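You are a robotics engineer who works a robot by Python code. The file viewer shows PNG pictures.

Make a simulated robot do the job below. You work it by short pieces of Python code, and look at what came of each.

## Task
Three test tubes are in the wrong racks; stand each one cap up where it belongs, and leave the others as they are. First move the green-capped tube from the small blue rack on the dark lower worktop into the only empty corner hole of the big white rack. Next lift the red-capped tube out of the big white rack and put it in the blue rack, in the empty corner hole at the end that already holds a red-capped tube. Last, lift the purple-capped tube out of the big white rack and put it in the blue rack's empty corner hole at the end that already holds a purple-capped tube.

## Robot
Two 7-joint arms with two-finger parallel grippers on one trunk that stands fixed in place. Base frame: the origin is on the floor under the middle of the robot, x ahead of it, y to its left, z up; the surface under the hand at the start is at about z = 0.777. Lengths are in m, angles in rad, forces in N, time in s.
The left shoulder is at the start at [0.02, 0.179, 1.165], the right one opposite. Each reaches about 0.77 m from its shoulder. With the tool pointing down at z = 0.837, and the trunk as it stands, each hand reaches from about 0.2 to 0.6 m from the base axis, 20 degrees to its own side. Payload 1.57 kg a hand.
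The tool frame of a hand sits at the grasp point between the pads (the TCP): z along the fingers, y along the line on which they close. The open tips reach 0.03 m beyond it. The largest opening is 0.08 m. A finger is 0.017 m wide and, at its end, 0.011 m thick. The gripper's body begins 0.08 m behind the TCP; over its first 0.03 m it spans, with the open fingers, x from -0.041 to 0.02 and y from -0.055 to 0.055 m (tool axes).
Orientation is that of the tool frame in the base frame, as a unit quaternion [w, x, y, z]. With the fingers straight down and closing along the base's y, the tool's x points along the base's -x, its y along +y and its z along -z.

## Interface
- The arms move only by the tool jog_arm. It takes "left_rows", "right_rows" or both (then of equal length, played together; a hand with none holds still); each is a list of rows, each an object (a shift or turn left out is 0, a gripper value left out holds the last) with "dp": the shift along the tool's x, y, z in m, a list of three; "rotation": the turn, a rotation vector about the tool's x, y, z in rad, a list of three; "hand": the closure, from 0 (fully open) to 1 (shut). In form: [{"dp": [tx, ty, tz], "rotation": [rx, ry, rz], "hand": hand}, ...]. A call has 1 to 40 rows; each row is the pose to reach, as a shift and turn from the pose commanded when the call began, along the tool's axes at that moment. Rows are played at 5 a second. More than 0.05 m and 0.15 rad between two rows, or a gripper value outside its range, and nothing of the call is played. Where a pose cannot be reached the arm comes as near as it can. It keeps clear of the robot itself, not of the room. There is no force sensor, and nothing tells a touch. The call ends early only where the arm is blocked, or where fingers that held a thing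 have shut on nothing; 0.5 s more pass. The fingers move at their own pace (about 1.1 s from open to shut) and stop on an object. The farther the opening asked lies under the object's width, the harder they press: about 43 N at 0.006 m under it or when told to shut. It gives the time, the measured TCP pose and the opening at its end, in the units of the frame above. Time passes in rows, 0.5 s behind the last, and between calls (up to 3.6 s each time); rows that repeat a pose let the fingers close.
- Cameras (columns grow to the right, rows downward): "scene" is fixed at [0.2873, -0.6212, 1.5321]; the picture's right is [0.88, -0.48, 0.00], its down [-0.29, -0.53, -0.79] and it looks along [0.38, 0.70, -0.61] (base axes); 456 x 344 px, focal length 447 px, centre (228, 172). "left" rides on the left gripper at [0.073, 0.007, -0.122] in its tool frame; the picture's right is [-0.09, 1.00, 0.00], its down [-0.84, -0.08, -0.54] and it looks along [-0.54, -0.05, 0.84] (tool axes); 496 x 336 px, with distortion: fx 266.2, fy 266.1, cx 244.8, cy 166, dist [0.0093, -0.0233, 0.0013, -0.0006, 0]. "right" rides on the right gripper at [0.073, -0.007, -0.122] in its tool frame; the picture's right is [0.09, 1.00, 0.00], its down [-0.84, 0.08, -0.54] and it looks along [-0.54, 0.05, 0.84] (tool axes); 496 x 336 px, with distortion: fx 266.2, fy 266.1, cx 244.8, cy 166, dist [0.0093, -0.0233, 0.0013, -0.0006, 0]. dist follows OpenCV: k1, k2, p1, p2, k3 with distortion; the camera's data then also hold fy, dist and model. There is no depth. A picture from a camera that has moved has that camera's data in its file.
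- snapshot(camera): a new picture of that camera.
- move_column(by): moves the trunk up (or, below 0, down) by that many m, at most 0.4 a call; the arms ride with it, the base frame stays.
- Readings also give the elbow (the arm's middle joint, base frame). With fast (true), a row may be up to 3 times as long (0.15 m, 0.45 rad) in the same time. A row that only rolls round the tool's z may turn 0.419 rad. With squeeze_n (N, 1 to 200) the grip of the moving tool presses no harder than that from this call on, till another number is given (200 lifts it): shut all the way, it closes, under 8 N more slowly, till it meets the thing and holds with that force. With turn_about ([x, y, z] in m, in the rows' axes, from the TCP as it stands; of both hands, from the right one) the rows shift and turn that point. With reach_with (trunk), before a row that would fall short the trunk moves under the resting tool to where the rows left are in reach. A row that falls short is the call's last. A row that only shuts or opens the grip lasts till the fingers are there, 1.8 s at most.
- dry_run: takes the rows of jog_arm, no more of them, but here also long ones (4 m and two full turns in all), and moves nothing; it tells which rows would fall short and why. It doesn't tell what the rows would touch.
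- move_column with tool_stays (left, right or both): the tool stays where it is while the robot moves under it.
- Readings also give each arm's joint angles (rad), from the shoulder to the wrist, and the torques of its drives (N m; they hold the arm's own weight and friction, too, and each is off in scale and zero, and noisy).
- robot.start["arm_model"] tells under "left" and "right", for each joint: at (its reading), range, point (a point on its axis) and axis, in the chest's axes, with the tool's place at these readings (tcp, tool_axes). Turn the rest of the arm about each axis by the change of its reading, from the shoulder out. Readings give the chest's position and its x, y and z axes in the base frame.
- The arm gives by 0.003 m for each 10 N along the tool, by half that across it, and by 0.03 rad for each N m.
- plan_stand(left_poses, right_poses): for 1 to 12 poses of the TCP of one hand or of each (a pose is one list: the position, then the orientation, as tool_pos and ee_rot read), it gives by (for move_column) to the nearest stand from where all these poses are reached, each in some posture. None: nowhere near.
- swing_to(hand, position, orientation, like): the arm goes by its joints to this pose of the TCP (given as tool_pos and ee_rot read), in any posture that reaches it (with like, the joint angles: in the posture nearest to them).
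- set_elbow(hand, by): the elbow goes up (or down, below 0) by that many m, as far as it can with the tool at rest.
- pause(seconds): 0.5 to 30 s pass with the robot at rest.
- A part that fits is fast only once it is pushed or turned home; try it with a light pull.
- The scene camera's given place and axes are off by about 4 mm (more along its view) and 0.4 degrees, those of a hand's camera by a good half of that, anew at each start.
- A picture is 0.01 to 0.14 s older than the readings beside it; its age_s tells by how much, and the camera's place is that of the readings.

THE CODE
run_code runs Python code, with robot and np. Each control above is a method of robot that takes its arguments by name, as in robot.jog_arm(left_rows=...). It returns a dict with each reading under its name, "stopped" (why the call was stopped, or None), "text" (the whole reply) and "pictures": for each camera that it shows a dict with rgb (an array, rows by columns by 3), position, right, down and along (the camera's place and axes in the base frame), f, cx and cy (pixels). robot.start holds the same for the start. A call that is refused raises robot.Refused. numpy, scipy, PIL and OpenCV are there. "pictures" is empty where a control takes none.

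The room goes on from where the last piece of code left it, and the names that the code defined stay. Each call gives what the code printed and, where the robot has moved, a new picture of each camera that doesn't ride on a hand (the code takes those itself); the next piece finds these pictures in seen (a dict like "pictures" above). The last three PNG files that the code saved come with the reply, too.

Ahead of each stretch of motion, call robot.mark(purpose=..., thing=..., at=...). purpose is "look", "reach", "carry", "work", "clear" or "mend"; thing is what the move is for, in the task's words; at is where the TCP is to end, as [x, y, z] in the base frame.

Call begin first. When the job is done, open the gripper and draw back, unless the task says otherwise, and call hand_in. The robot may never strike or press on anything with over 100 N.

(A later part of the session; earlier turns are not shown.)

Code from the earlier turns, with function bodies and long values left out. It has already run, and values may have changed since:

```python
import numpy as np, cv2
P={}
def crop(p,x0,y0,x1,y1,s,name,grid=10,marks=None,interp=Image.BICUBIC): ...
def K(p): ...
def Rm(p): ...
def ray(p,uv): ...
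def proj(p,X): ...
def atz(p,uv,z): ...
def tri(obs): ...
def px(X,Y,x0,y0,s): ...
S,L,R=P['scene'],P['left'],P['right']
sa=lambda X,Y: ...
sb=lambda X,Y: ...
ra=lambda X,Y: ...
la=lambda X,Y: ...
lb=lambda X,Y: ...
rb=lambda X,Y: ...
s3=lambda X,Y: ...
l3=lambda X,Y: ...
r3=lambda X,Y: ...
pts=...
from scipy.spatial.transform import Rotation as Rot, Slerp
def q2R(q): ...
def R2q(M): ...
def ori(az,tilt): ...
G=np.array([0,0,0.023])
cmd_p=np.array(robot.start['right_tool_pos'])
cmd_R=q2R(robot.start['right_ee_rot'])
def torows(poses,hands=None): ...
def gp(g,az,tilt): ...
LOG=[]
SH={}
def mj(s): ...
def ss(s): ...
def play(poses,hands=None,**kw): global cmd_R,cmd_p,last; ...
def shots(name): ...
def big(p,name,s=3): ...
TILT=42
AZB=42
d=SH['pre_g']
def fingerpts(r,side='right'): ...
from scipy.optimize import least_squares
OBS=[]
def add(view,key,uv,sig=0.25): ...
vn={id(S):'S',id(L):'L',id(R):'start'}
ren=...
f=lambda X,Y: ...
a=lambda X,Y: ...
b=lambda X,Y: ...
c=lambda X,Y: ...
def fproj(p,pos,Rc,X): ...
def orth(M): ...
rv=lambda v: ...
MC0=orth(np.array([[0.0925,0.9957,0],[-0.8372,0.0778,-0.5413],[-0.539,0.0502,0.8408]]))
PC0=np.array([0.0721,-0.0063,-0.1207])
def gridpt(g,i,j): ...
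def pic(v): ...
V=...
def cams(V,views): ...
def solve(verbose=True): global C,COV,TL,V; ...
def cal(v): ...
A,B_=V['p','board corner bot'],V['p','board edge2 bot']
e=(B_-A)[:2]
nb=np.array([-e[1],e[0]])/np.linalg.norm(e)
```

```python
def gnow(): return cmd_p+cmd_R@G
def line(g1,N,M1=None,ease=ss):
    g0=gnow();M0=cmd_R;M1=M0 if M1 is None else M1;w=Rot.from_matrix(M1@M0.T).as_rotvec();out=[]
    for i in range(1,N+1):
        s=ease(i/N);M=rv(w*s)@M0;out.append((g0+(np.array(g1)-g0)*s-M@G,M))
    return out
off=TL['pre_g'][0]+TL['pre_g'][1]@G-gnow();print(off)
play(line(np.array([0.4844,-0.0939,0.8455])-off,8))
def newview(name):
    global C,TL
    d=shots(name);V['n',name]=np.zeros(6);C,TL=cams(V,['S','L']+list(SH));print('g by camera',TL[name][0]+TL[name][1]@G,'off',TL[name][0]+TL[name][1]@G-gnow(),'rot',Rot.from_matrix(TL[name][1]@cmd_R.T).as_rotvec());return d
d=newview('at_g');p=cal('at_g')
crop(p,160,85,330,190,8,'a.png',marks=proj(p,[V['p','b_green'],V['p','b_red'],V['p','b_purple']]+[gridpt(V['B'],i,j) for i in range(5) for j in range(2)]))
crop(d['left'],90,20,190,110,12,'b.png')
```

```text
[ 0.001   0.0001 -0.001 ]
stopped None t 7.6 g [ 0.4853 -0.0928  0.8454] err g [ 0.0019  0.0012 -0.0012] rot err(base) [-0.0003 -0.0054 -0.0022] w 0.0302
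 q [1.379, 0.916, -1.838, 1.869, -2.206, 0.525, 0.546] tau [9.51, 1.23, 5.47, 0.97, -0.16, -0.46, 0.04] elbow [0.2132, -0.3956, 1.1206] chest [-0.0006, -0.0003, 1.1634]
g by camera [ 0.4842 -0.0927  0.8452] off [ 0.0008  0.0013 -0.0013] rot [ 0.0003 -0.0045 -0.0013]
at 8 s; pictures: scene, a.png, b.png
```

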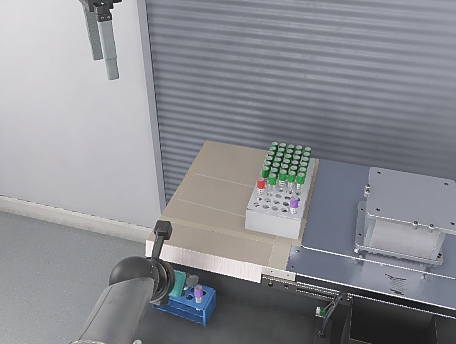

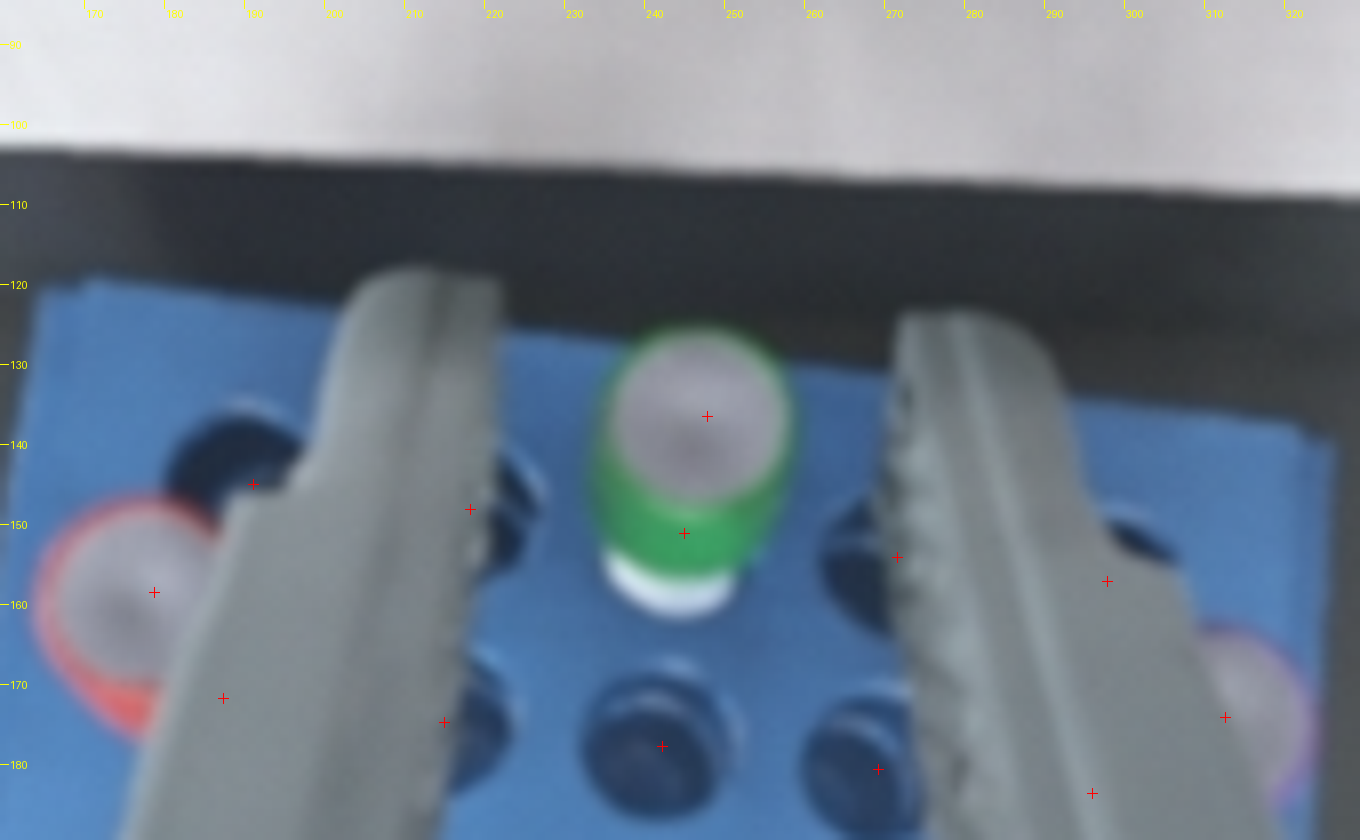

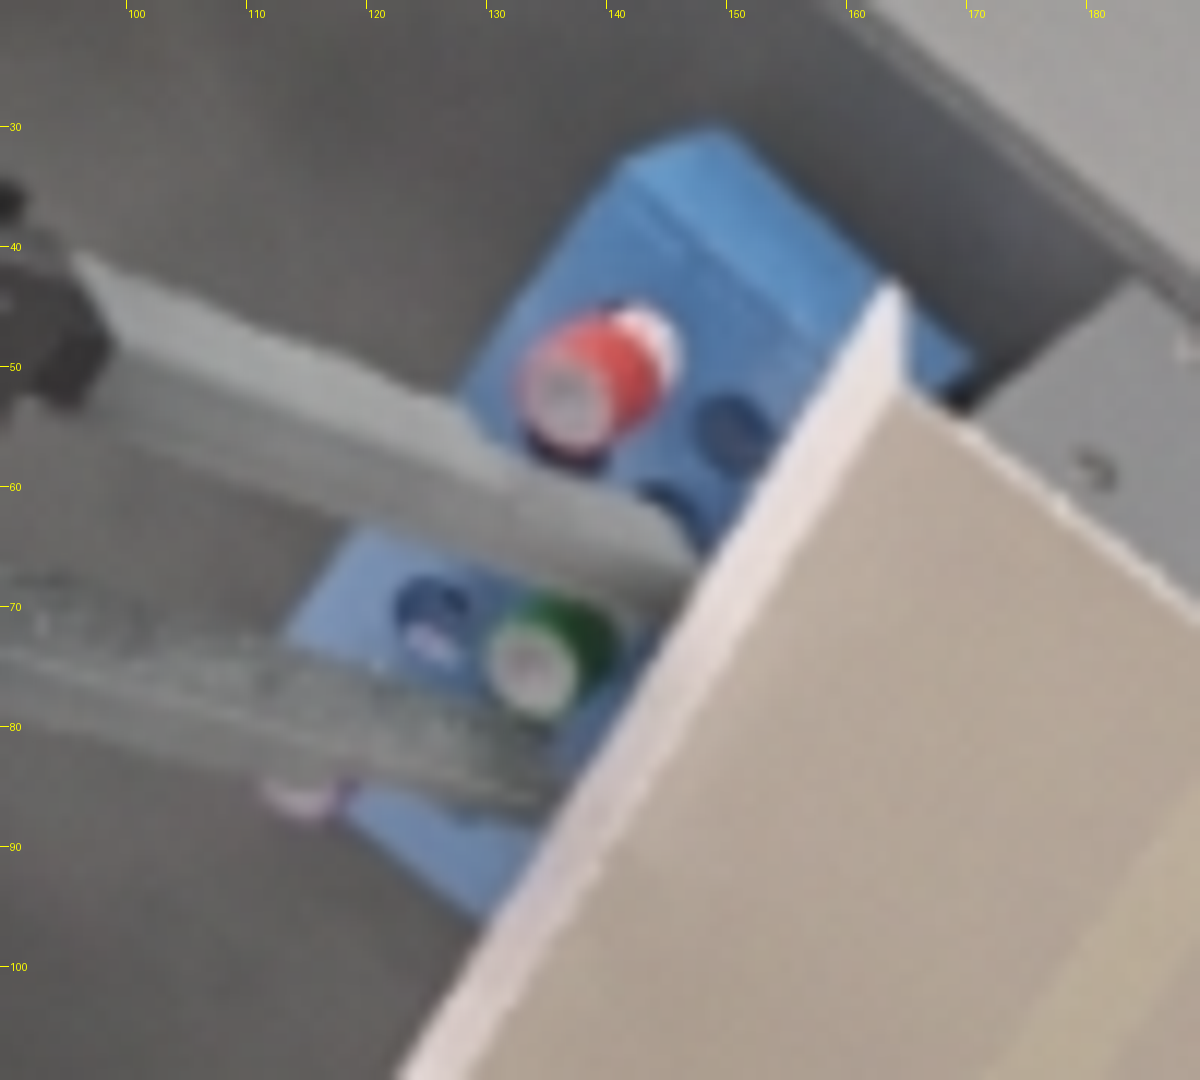

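```python
f=lambda X,Y:px(X,Y,160,85,8)
for k,(X,Y,s) in {'b_green':(699,418,.3),'b_red':(146,598,.5),('B',2,0):(655,746,.35),('B',3,0):(874,767,.5),('B',0,1):(240,485,.6)}.items(): add('at_g',k,f(X,Y),s)
add('at_g',('F',1,-1),f(504,277),0.5);add('at_g',('F',1,1),f(902,313),0.5)
solve(False);print(V['p','b_green'],TL['at_g'][0]+TL['at_g'][1]@G)
r=play([(cmd_p,cmd_R)],[1.0],squeeze_n=18)
d=newview('grip_g');p=cal('grip_g')
crop(p,160,85,330,190,8,'a.png')
if 0.011<r['right_gripper_width']<0.019:
    robot.mark(purpose='carry',thing='green-capped tube',at=gp(gridpt(V['W'],0,0)+[0,0,0.029],12,TILT)[0].tolist())
    play(line(gnow()+[-0.0003,-0.0005,0.075],10))
    d=newview('up_g');p=cal('up_g')
    crop(p,160,85,330,200,8,'b.png')
    crop(d['left'],80,20,190,120,11,'c.png')
```

```text
rms 0.615173851233758
cS [-0.0014  0.0029 -0.0051 -0.0004 -0.0074  0.0059] +- [0.0018 0.0017 0.0015 0.0021 0.0023 0.0023]
cL [-0.      0.0005  0.0019  0.0013 -0.0034  0.0005] +- [0.0013 0.0013 0.0009 0.0024 0.002  0.0023]
cR [-0.0015 -0.001  -0.0008  0.0026 -0.003   0.0009] +- [0.0005 0.0004 0.0006 0.0015 0.0016 0.0021]
mount [-0.0001 -0.0003 -0.     -0.0004  0.0004  0.0001] +- [0.0003 0.0003 0.0003 0.0009 0.0009 0.0009]
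B [ 0.445  -0.0775  0.8163  0.7012  0.0191] +- [0.0004 0.0004 0.0009 0.0043 0.0001]
W [ 0.6538 -0.0757  0.9468  0.7968  0.0188] +- [0.0009 0.0007 0.0011 0.0071 0.0001]
[ 0.4842 -0.0933  0.852 ] [ 0.4848 -0.093   0.8453]
stopped None t 8.8 g [ 0.4852 -0.0929  0.8454] err g [ 0.0018  0.0012 -0.0011] rot err(base) [ 0.0017 -0.0074  0.0006] w 0.0152
 q [1.379, 0.916, -1.838, 1.869, -2.206, 0.525, 0.546] tau [9.9, 0.88, 5.24, 0.86, -0.09, -0.54, 0.02] elbow [0.2132, -0.3956, 1.1206] chest [-0.0006, -0.0003, 1.1634]
g by camera [ 0.4844 -0.0927  0.8453] off [ 0.001   0.0013 -0.0013] rot [ 0.0005 -0.0048 -0.0016]
stopped stopped in row 10 (right hand): the held thing left the tool; the commanded pose is now the measured one t 11.2 g [ 0.4846 -0.0938  0.9197] err g [ 0.0015  0.0008 -0.0018] rot err(base) [ 0.0026  0.0025 -0.0001] w 0.0
 q [1.543, 0.979, -1.803, 1.972, -1.99, 0.648, 0.452] tau [10.15, -0.47, 5.53, 0.11, 0.0, -0.62, -0.04] elbow [0.204, -0.405, 1.1588] chest [-0.0003, 0.0006, 1.1678]
g by camera [ 0.4837 -0.0934  0.9203] off [ 0.0006  0.0011 -0.0012] rot [0.0036 0.0037 0.0013]
at 11 s; pictures: scene, a.png, b.png, c.png
```

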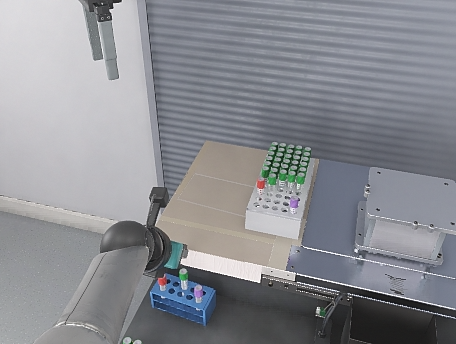

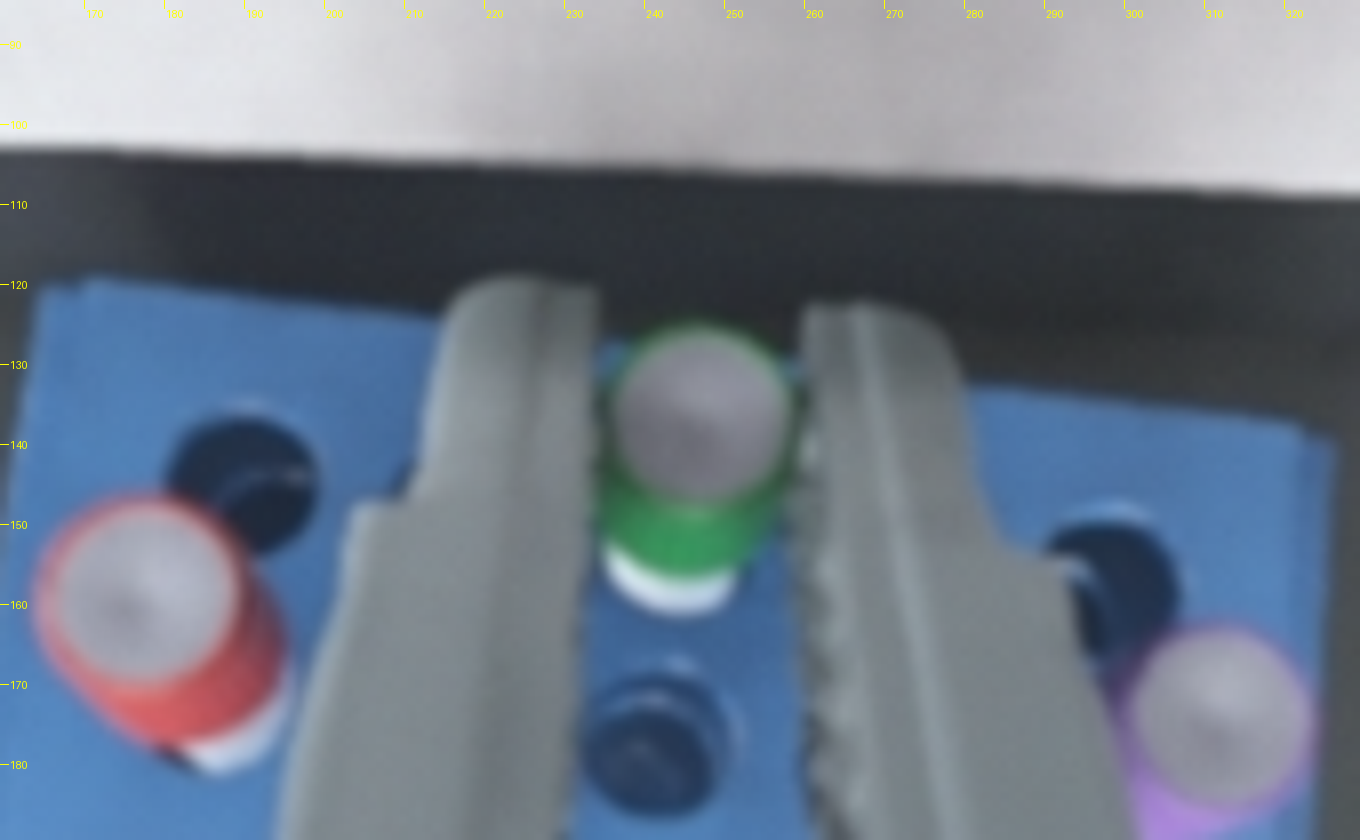

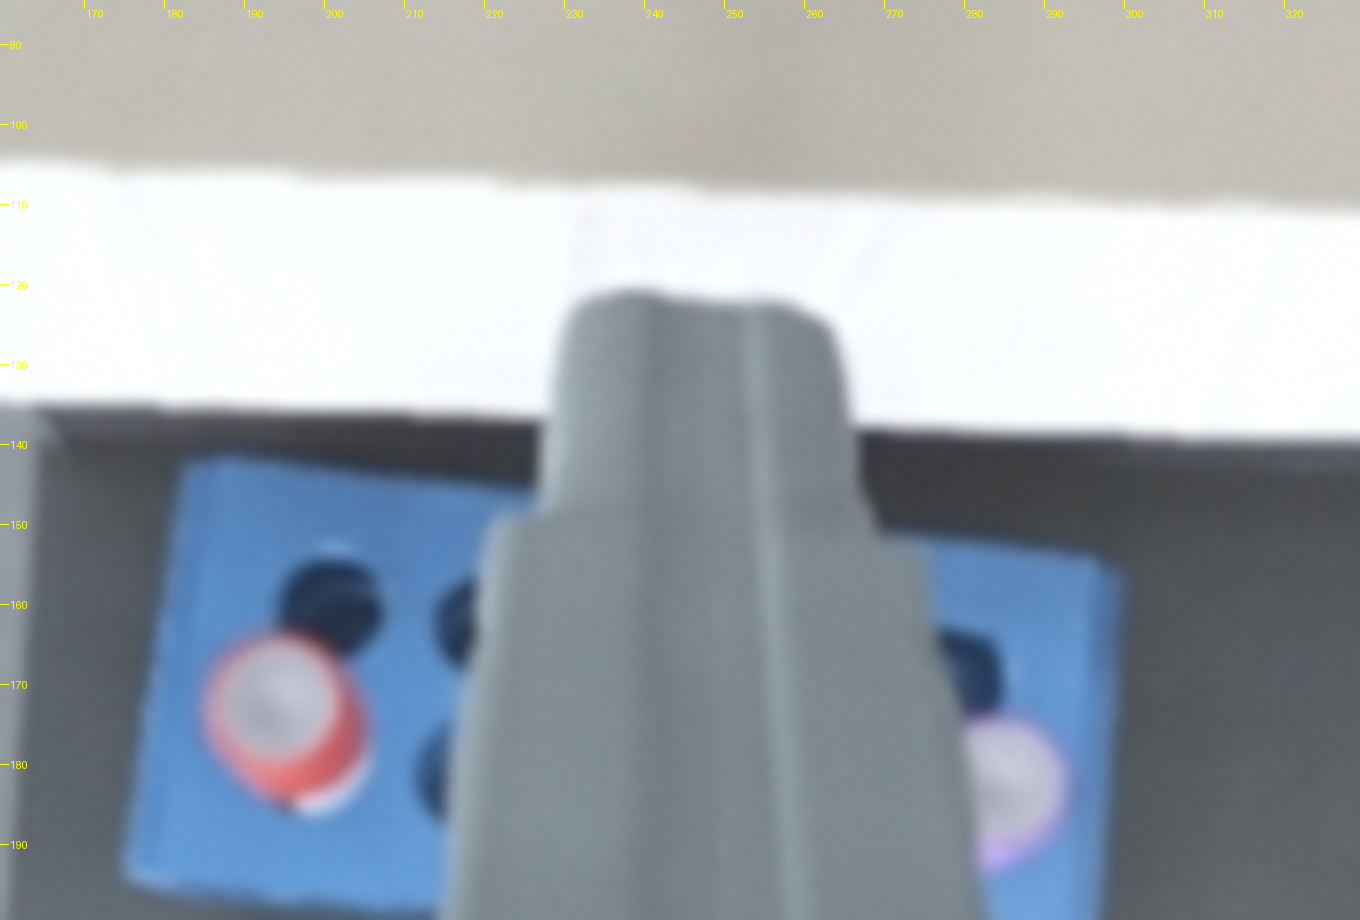

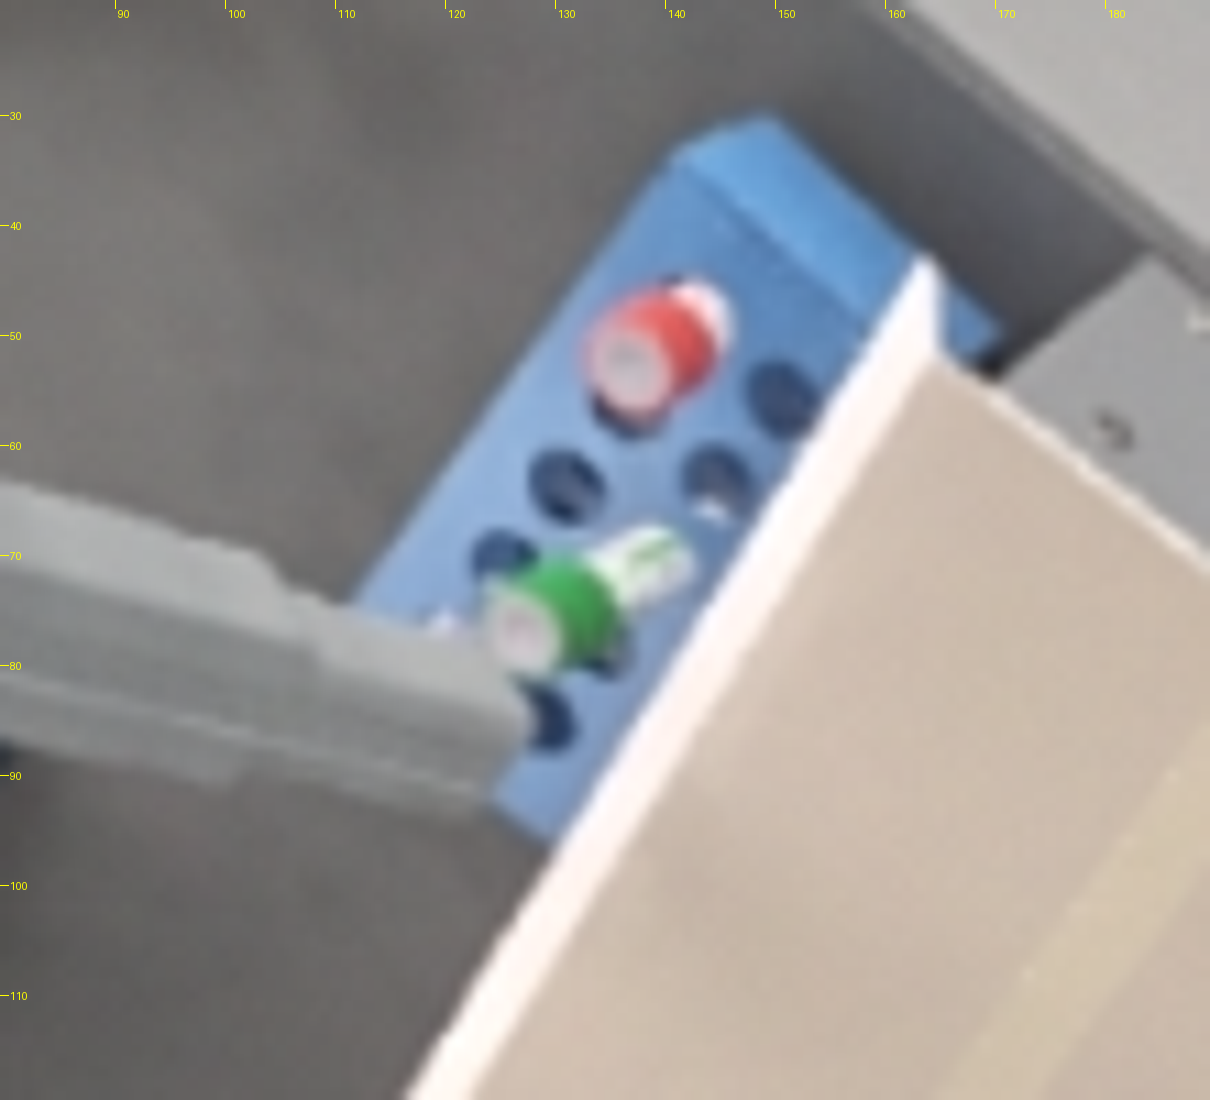

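```python
print(last['text'])
d2={c:robot.snapshot(camera=c)['pictures'][c] for c in ['scene','left','right']}
crop(d2['scene'],140,240,230,335,11,'a.png')
crop(d2['left'],80,20,190,120,11,'b.png')
crop(SH['up_g']['scene'],140,240,230,335,11,'c.png')
```

```text
time: 11.2
left_tool_pos: [0.4484, 0.1136, 1.2341]
left_ee_rot: [0.0, -0.001, 1.0, 0.0]
left_gripper_width: 0.08
left_joint angles: [2.15, 0.367, -1.585, 1.037, -1.18, 2.004, -2.388]
left_joint torques: [14.87, 0.82, 3.2, -1.63, 0.02, 0.14, 0.02]
left_elbow: [0.2577, 0.2558, 1.3226]
right_tool_pos: [0.4732, -0.1041, 0.9368]
right_ee_rot: [-0.13, 0.872, 0.334, 0.334]
right_gripper_width: 0.0
right_joint angles: [1.543, 0.979, -1.803, 1.972, -1.99, 0.648, 0.452]
right_joint torques: [10.15, -0.47, 5.53, 0.11, 0.0, -0.62, -0.04]
right_elbow: [0.204, -0.405, 1.1588]
right joints allow a turn about the tool's z of: [2.793, -4.014]
trunk travel left (down, up): [-0.221, 0.349]
chest position: [-0.0003, 0.0006, 1.1678]
chest axes: [[1.0, 0.0, -0.0002], [0.0, 1.0, 0.0], [0.0002, 0.0, 1.0]]
stopped in row 10 (right hand): the held thing left the tool; the commanded pose is now the measured one
at 11 s; pictures: a.png, b.png, c.png
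```

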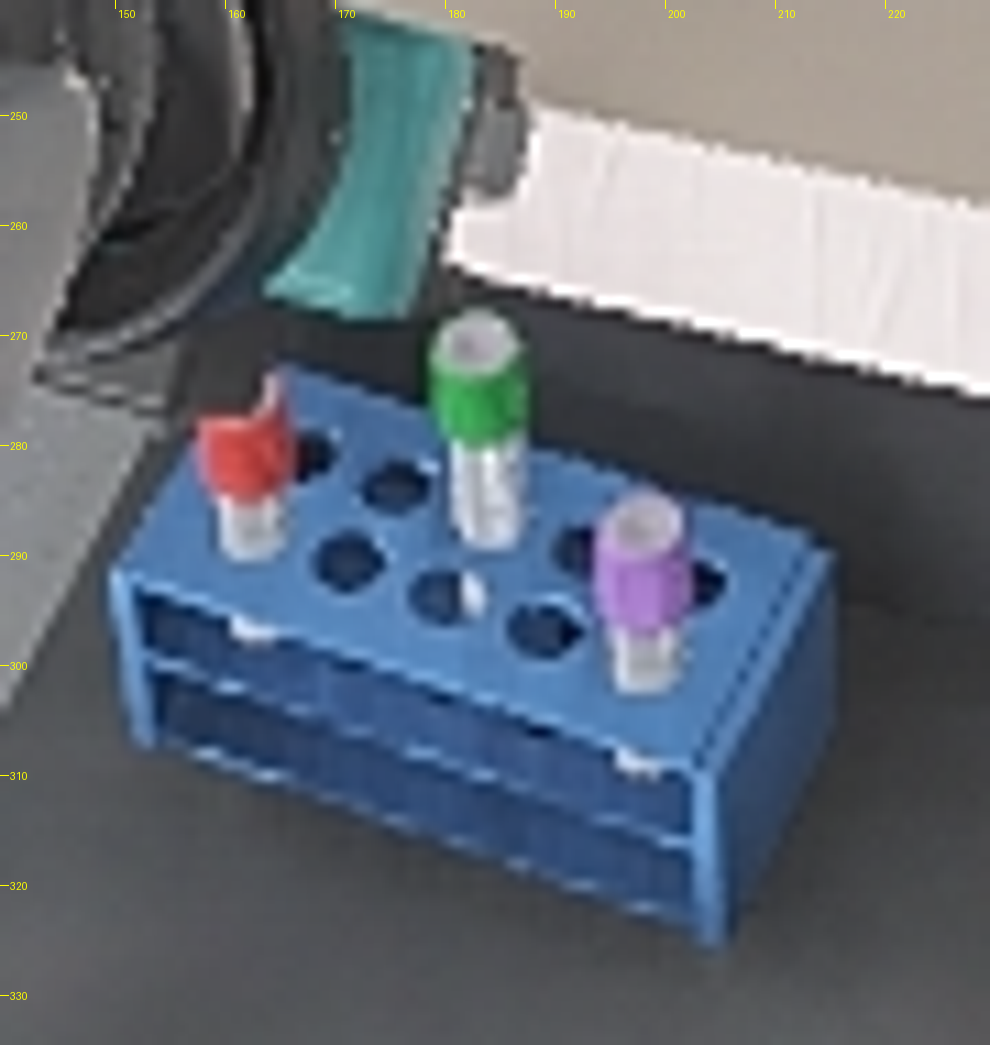

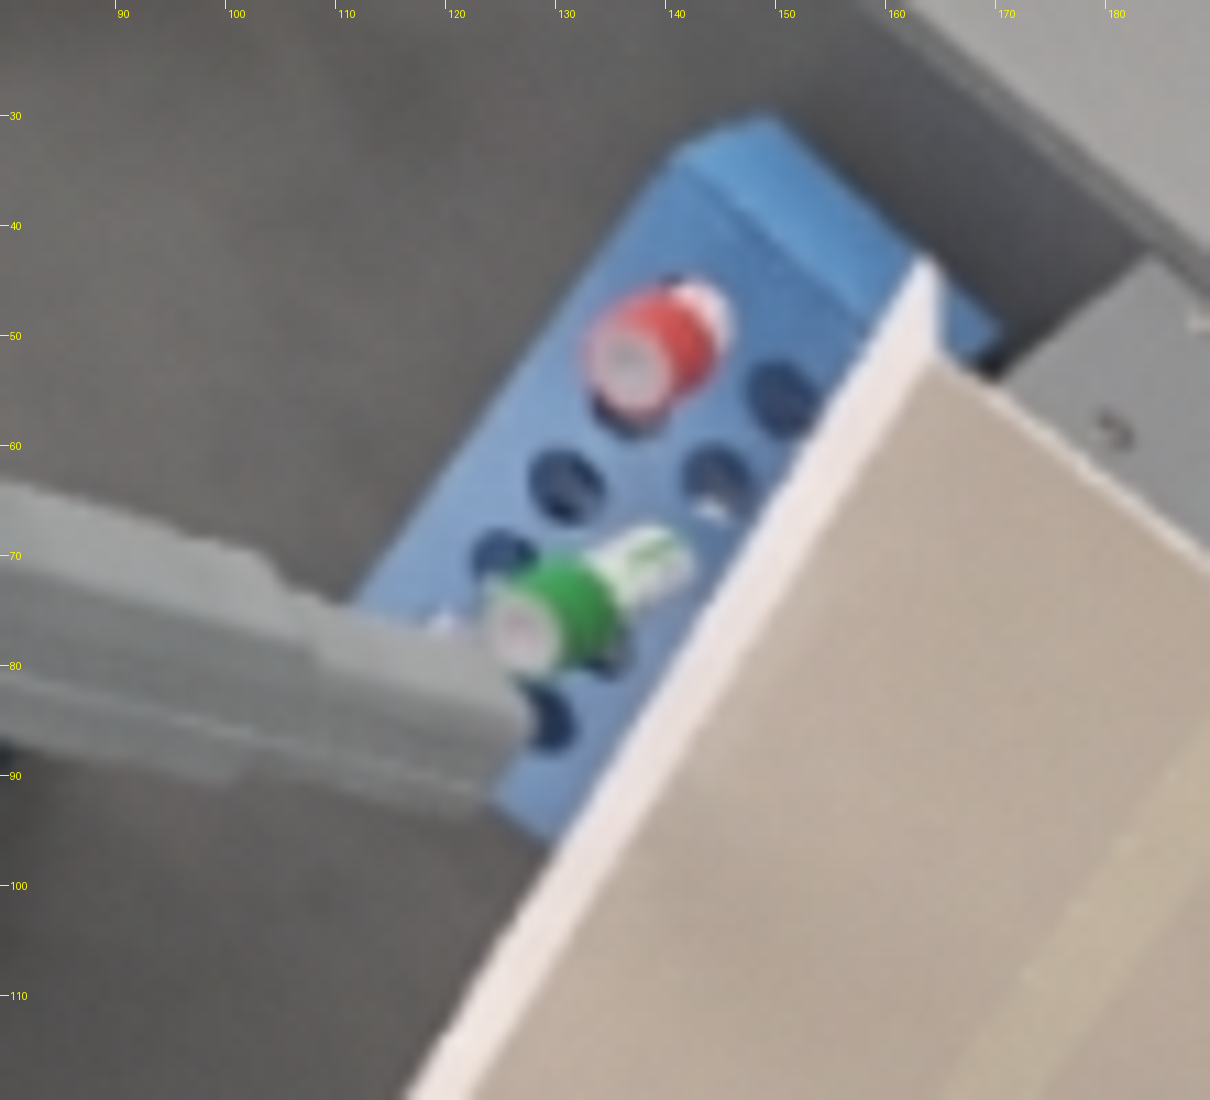

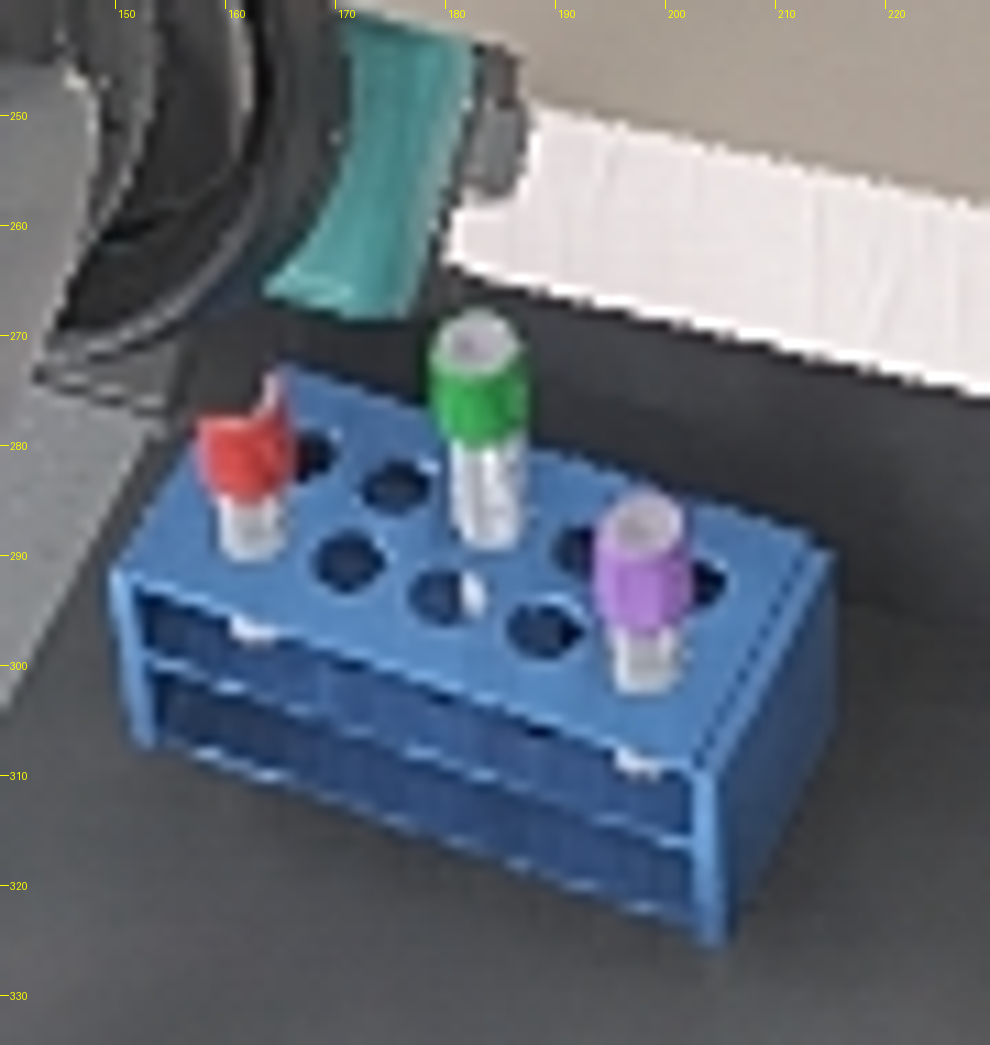

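```python
cS,cL=cal('S'),cal('L')
print(tri([(cS,px(478,339,140,240,11)),(cL,px(523,637,80,20,11))]), 'before',tri([(cS,sa(524,178)[1]),(cL,la(411,668)[1])]),'hole',gridpt(V['B'],2,1))
def shift(a,b,box):
    x0,y0,x1,y1=box
    A=cv2.cvtColor(a['rgb'],cv2.COLOR_RGB2GRAY).astype(np.float32);B=cv2.cvtColor(b['rgb'],cv2.COLOR_RGB2GRAY).astype(np.float32)
    w=np.array([[1,0,x0],[0,1,y0]],np.float32)
    cc,w=cv2.findTransformECC(A[y0:y1,x0:x1].copy(),B,w,cv2.MOTION_TRANSLATION,(3,100,1e-6),None,1);return round(cc,3),w[:,2]-[x0,y0]
print('rack right',shift(S,d2['scene'],(185,303,218,328)),'rack left',shift(S,d2['scene'],(147,288,178,315)),'purple',shift(S,d2['scene'],(192,282,204,298)))
print('left cam rack',shift(L,d2['left'],(138,27,160,43)),'red',shift(L,d2['left'],(131,44,147,58)),'board',shift(L,d2['left'],(160,40,200,65)))
for r in LOG: print(r['time'],r['right_joint torques'],r['right_gripper_width'])
big(d2['right'],'a.png')
crop(SH['grip_g']['left'],100,40,170,110,14,'b.png')
crop(SH['grip_g']['scene'],150,250,230,330,12,'c.png')
```

```text
(array([ 0.4826, -0.0986,  0.8701]), [array([ 0., -0.]), array([-0. , -0.1])]) before (array([ 0.484 , -0.0933,  0.8518]), [array([-0.1,  0. ]), array([0. , 0.1])]) hole [ 0.4842 -0.0944  0.8163]
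rack right (0.995, array([0.005, 0.044])) rack left (0.995, array([0.0225, 0.0253])) purple (0.994, array([-0.005,  0.024]))
left cam rack (0.974, array([ 0.0974, -0.2475])) red (0.977, array([-0.1655, -0.0726])) board (0.997, array([-0.1314, -0.0659]))
5.6 [8.6, 0.47, 5.63, 0.76, -0.18, -0.56, 0.06] 0.0302
7.6 [9.51, 1.23, 5.47, 0.97, -0.16, -0.46, 0.04] 0.0302
8.8 [9.9, 0.88, 5.24, 0.86, -0.09, -0.54, 0.02] 0.0152
11.2 [10.15, -0.47, 5.53, 0.11, 0.0, -0.62, -0.04] 0.0
at 11 s; pictures: a.png, b.png, c.png
```

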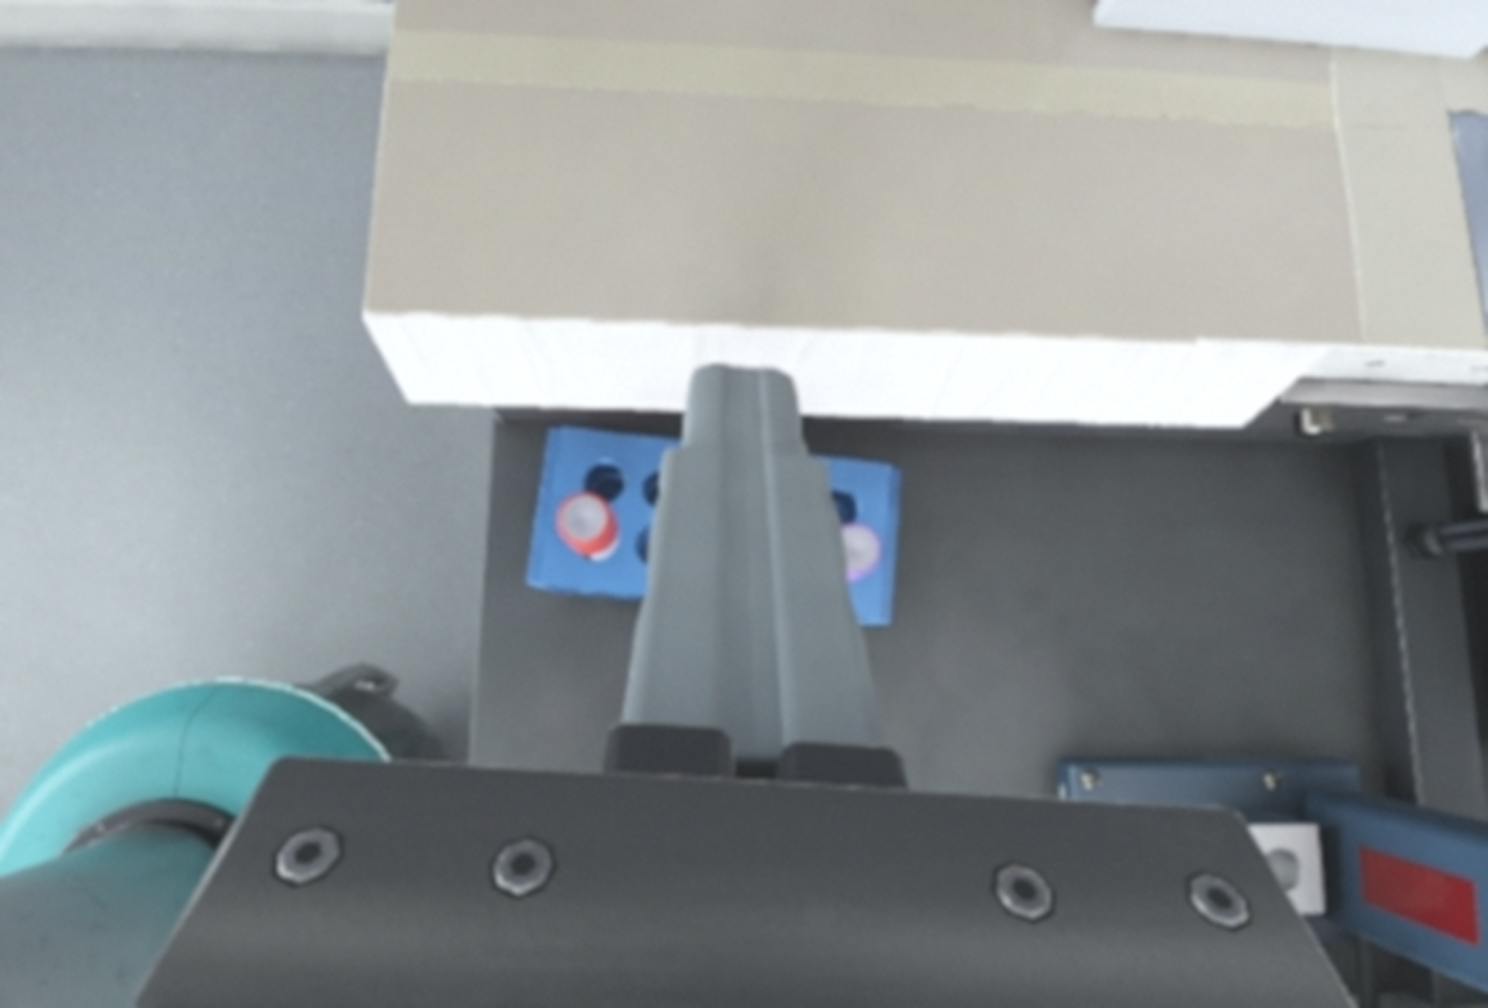

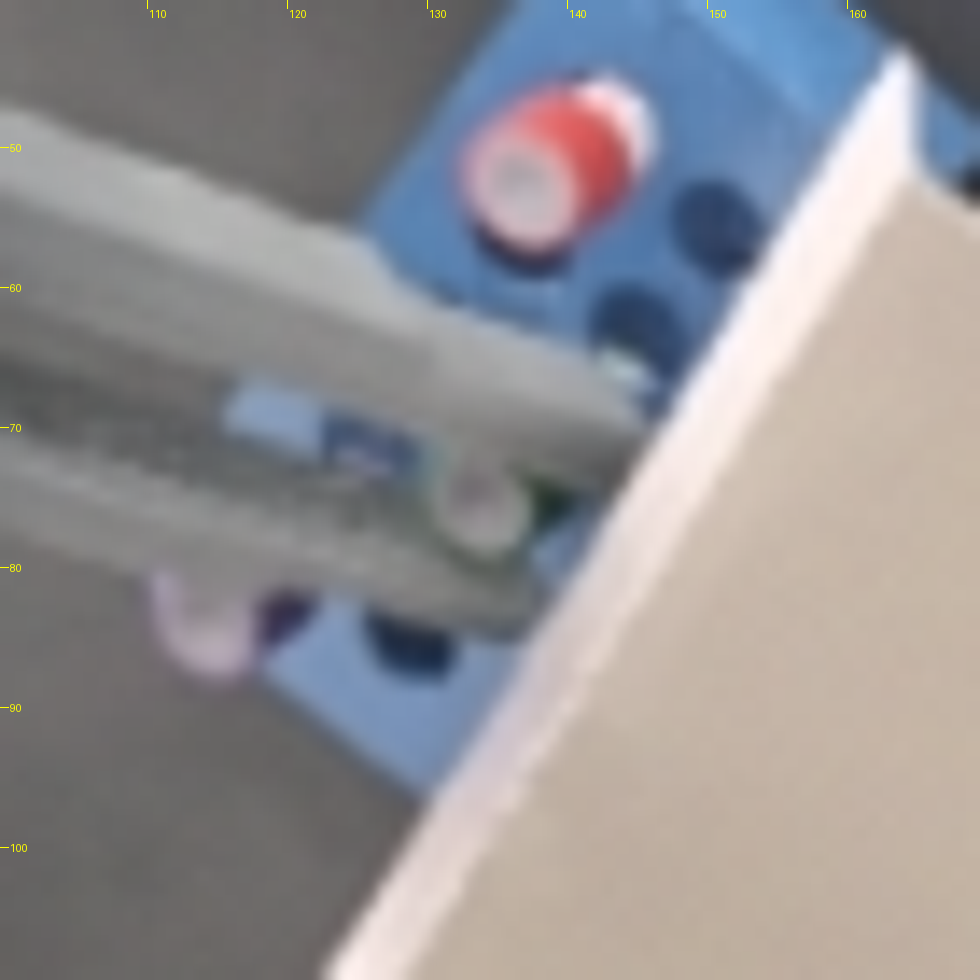

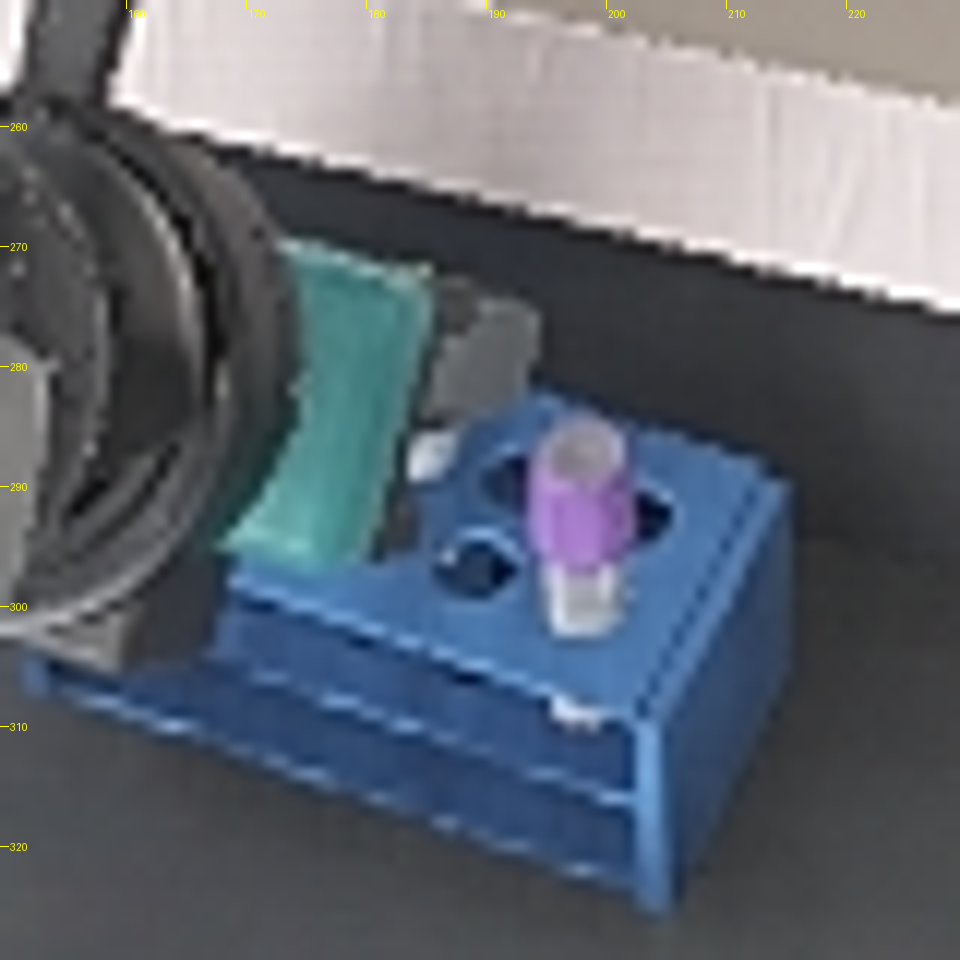

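```python
cmd_p=np.array(last['right_tool_pos']);cmd_R=q2R(last['right_ee_rot'])
cmd_p=(cmd_p+TL['up_g'][0])/2;cmd_R=orth(cmd_R+TL['up_g'][1])
_play=play
def play(poses,hands=None,**kw):
    global cmd_p,cmd_R
    r=_play(poses,hands,**kw)
    if r['stopped']: cmd_p=np.array(r['right_tool_pos']);cmd_R=q2R(r['right_ee_rot'])
    return r
G=np.array([0,0,0.019])
top=np.array([0.4828,-0.0986,0.8703]);hole=gridpt(V['B'],2,1)+np.array([-0.0002,-0.0006,0])
ax=(top-hole)/np.linalg.norm(top-hole)
def lean(ax): return rv(np.cross([0,0,1.],ax))
M1=lean(ax)@ori(AZB,TILT);g1=top-0.0105*ax
print(ax,g1)
robot.mark(purpose='mend',thing='green-capped tube',at=(g1-M1@G).tolist())
ps=line(g1,10,M1)
play(ps,[0.63]*10)
d=newview('at_g2');p=cal('at_g2')
crop(p,160,85,330,190,8,'a.png',marks=proj(p,[top,V['p','b_red'],V['p','b_purple']]+[gridpt(V['B'],i,j) for i in range(5) for j in range(2)]))
crop(d['left'],90,20,190,110,12,'b.png')
```

```text
[-0.0228 -0.0667  0.9975] [ 0.483  -0.0979  0.8598]
stopped None t 13.4 g [ 0.4816 -0.0985  0.859 ] err g [-0.0015 -0.0006 -0.0008] rot err(base) [ 0.0008 -0.0008  0.0007] w 0.0299
 q [1.342, 0.969, -1.798, 1.878, -2.166, 0.454, 0.492] tau [9.36, 0.65, 5.18, 0.66, 0.0, -0.64, -0.02] elbow [0.199, -0.4063, 1.1174] chest [-0.0004, 0.0007, 1.1678]
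g by camera [ 0.4816 -0.0993  0.8594] off [-0.0014 -0.0014 -0.0004] rot [ 0.002  -0.0002  0.0011]
at 13 s; pictures: scene, a.png, b.png
```

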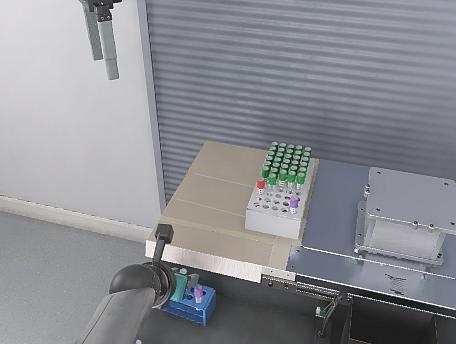

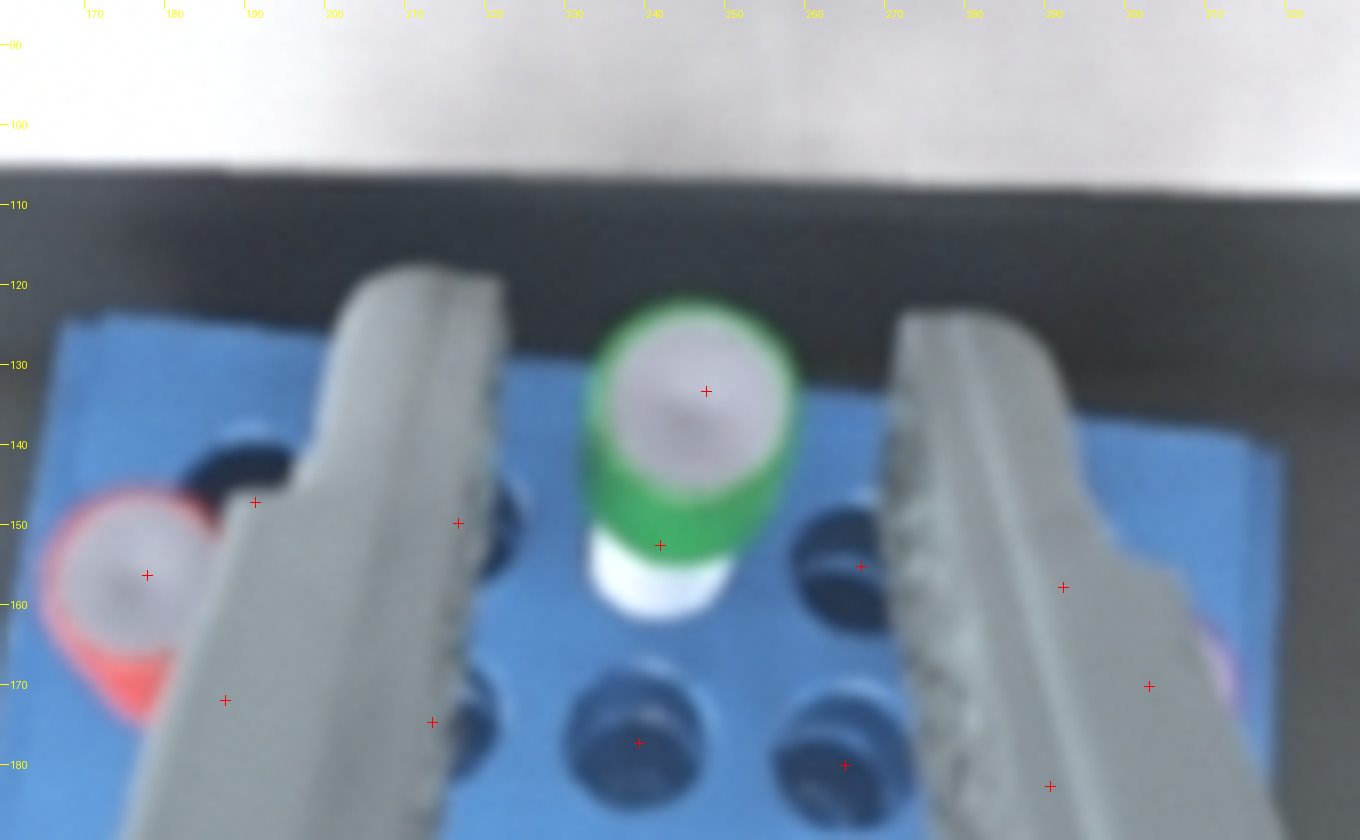

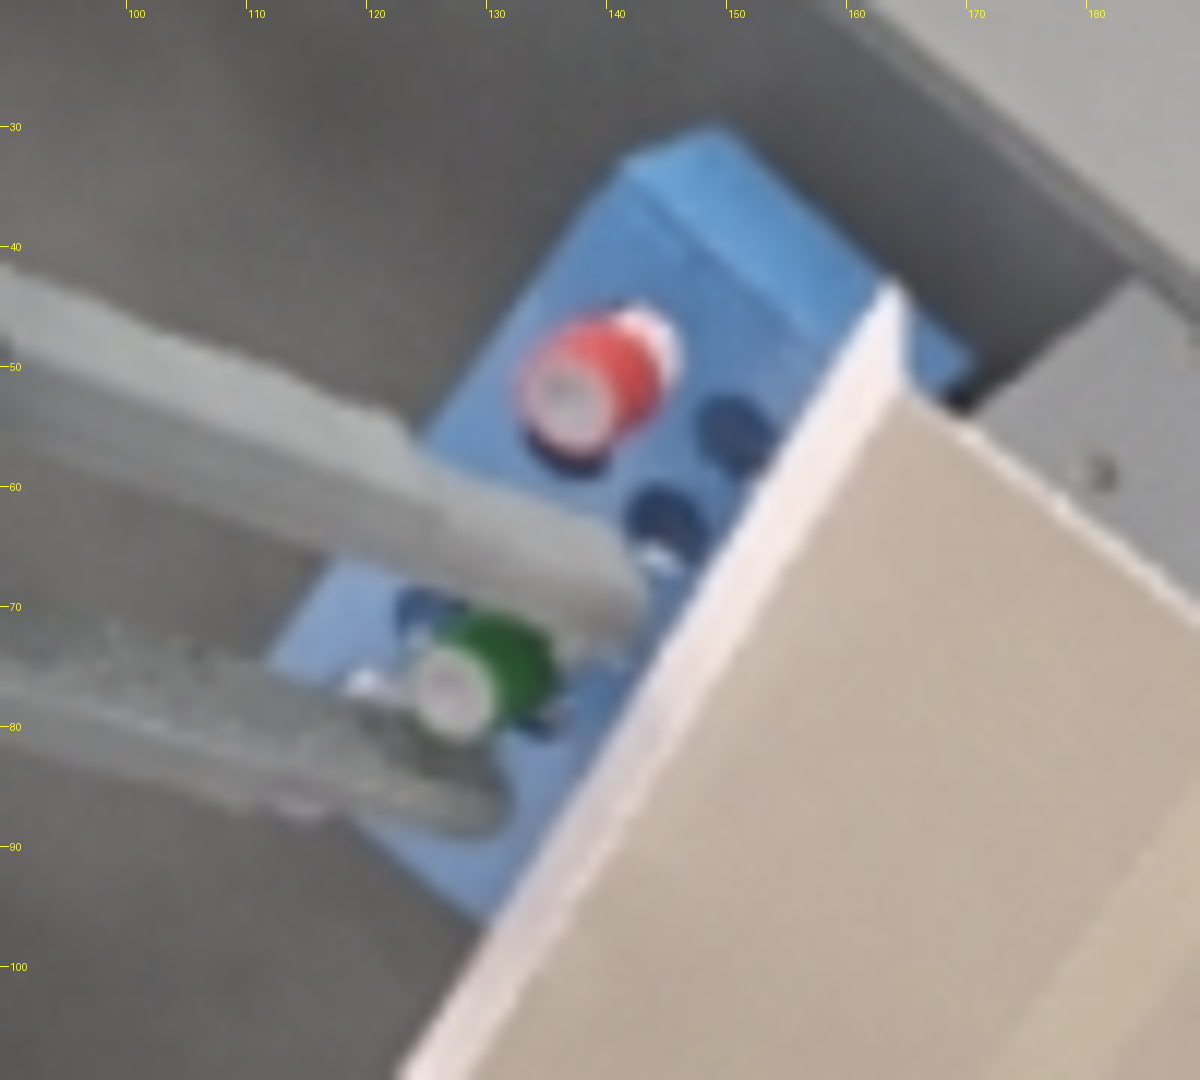

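```python
ps=line(gnow()+[0.0014,0.0014,-0.0003],2);ps+= [ps[-1]]
r=play(ps,[0.68,0.73,1.0],squeeze_n=30)
d=newview('grip_g2');crop(cal('grip_g2'),200,100,300,190,10,'a.png')
if 0.011<r['right_gripper_width']<0.019:
    play(line(gnow()+0.015*ax,6))
    d=newview('up_g2');crop(cal('up_g2'),200,100,300,190,10,'b.png')
    crop(d['left'],90,20,190,110,12,'c.png')
    print(shift(SH['grip_g2']['right'],d['right'],(235,122,259,152)))
```

```text
stopped None t 14.4 g [ 0.4844 -0.0973  0.8587] err g [-0.     -0.0008 -0.0008] rot err(base) [ 0.0026  0.0019 -0.0001] w 0.0147
 q [1.342, 0.962, -1.798, 1.871, -2.161, 0.454, 0.489] tau [9.69, 0.53, 5.34, 0.52, 0.01, -0.66, -0.04] elbow [0.2014, -0.4009, 1.1162] chest [-0.0005, 0.0006, 1.1678]
g by camera [ 0.4844 -0.0981  0.8593] off [-0.     -0.0016 -0.0002] rot [ 0.003   0.0003 -0.0002]
stopped None t 15.8 g [ 0.4817 -0.0978  0.8737] err g [-0.0024 -0.0003 -0.0008] rot err(base) [ 0.0026  0.0019 -0.0001] w 0.0146
 q [1.374, 0.979, -1.791, 1.901, -2.124, 0.482, 0.473] tau [9.98, 1.12, 5.39, 0.95, 0.04, -0.55, -0.04] elbow [0.1996, -0.4037, 1.1208] chest [-0.0005, 0.0006, 1.1678]
g by camera [ 0.4825 -0.0988  0.8742] off [-0.0016 -0.0013 -0.0003] rot [0.0008 0.0005 0.0015]
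(0.998, array([ 0.0921, -0.0438]))
at 16 s; pictures: scene, a.png, b.png, c.png
```

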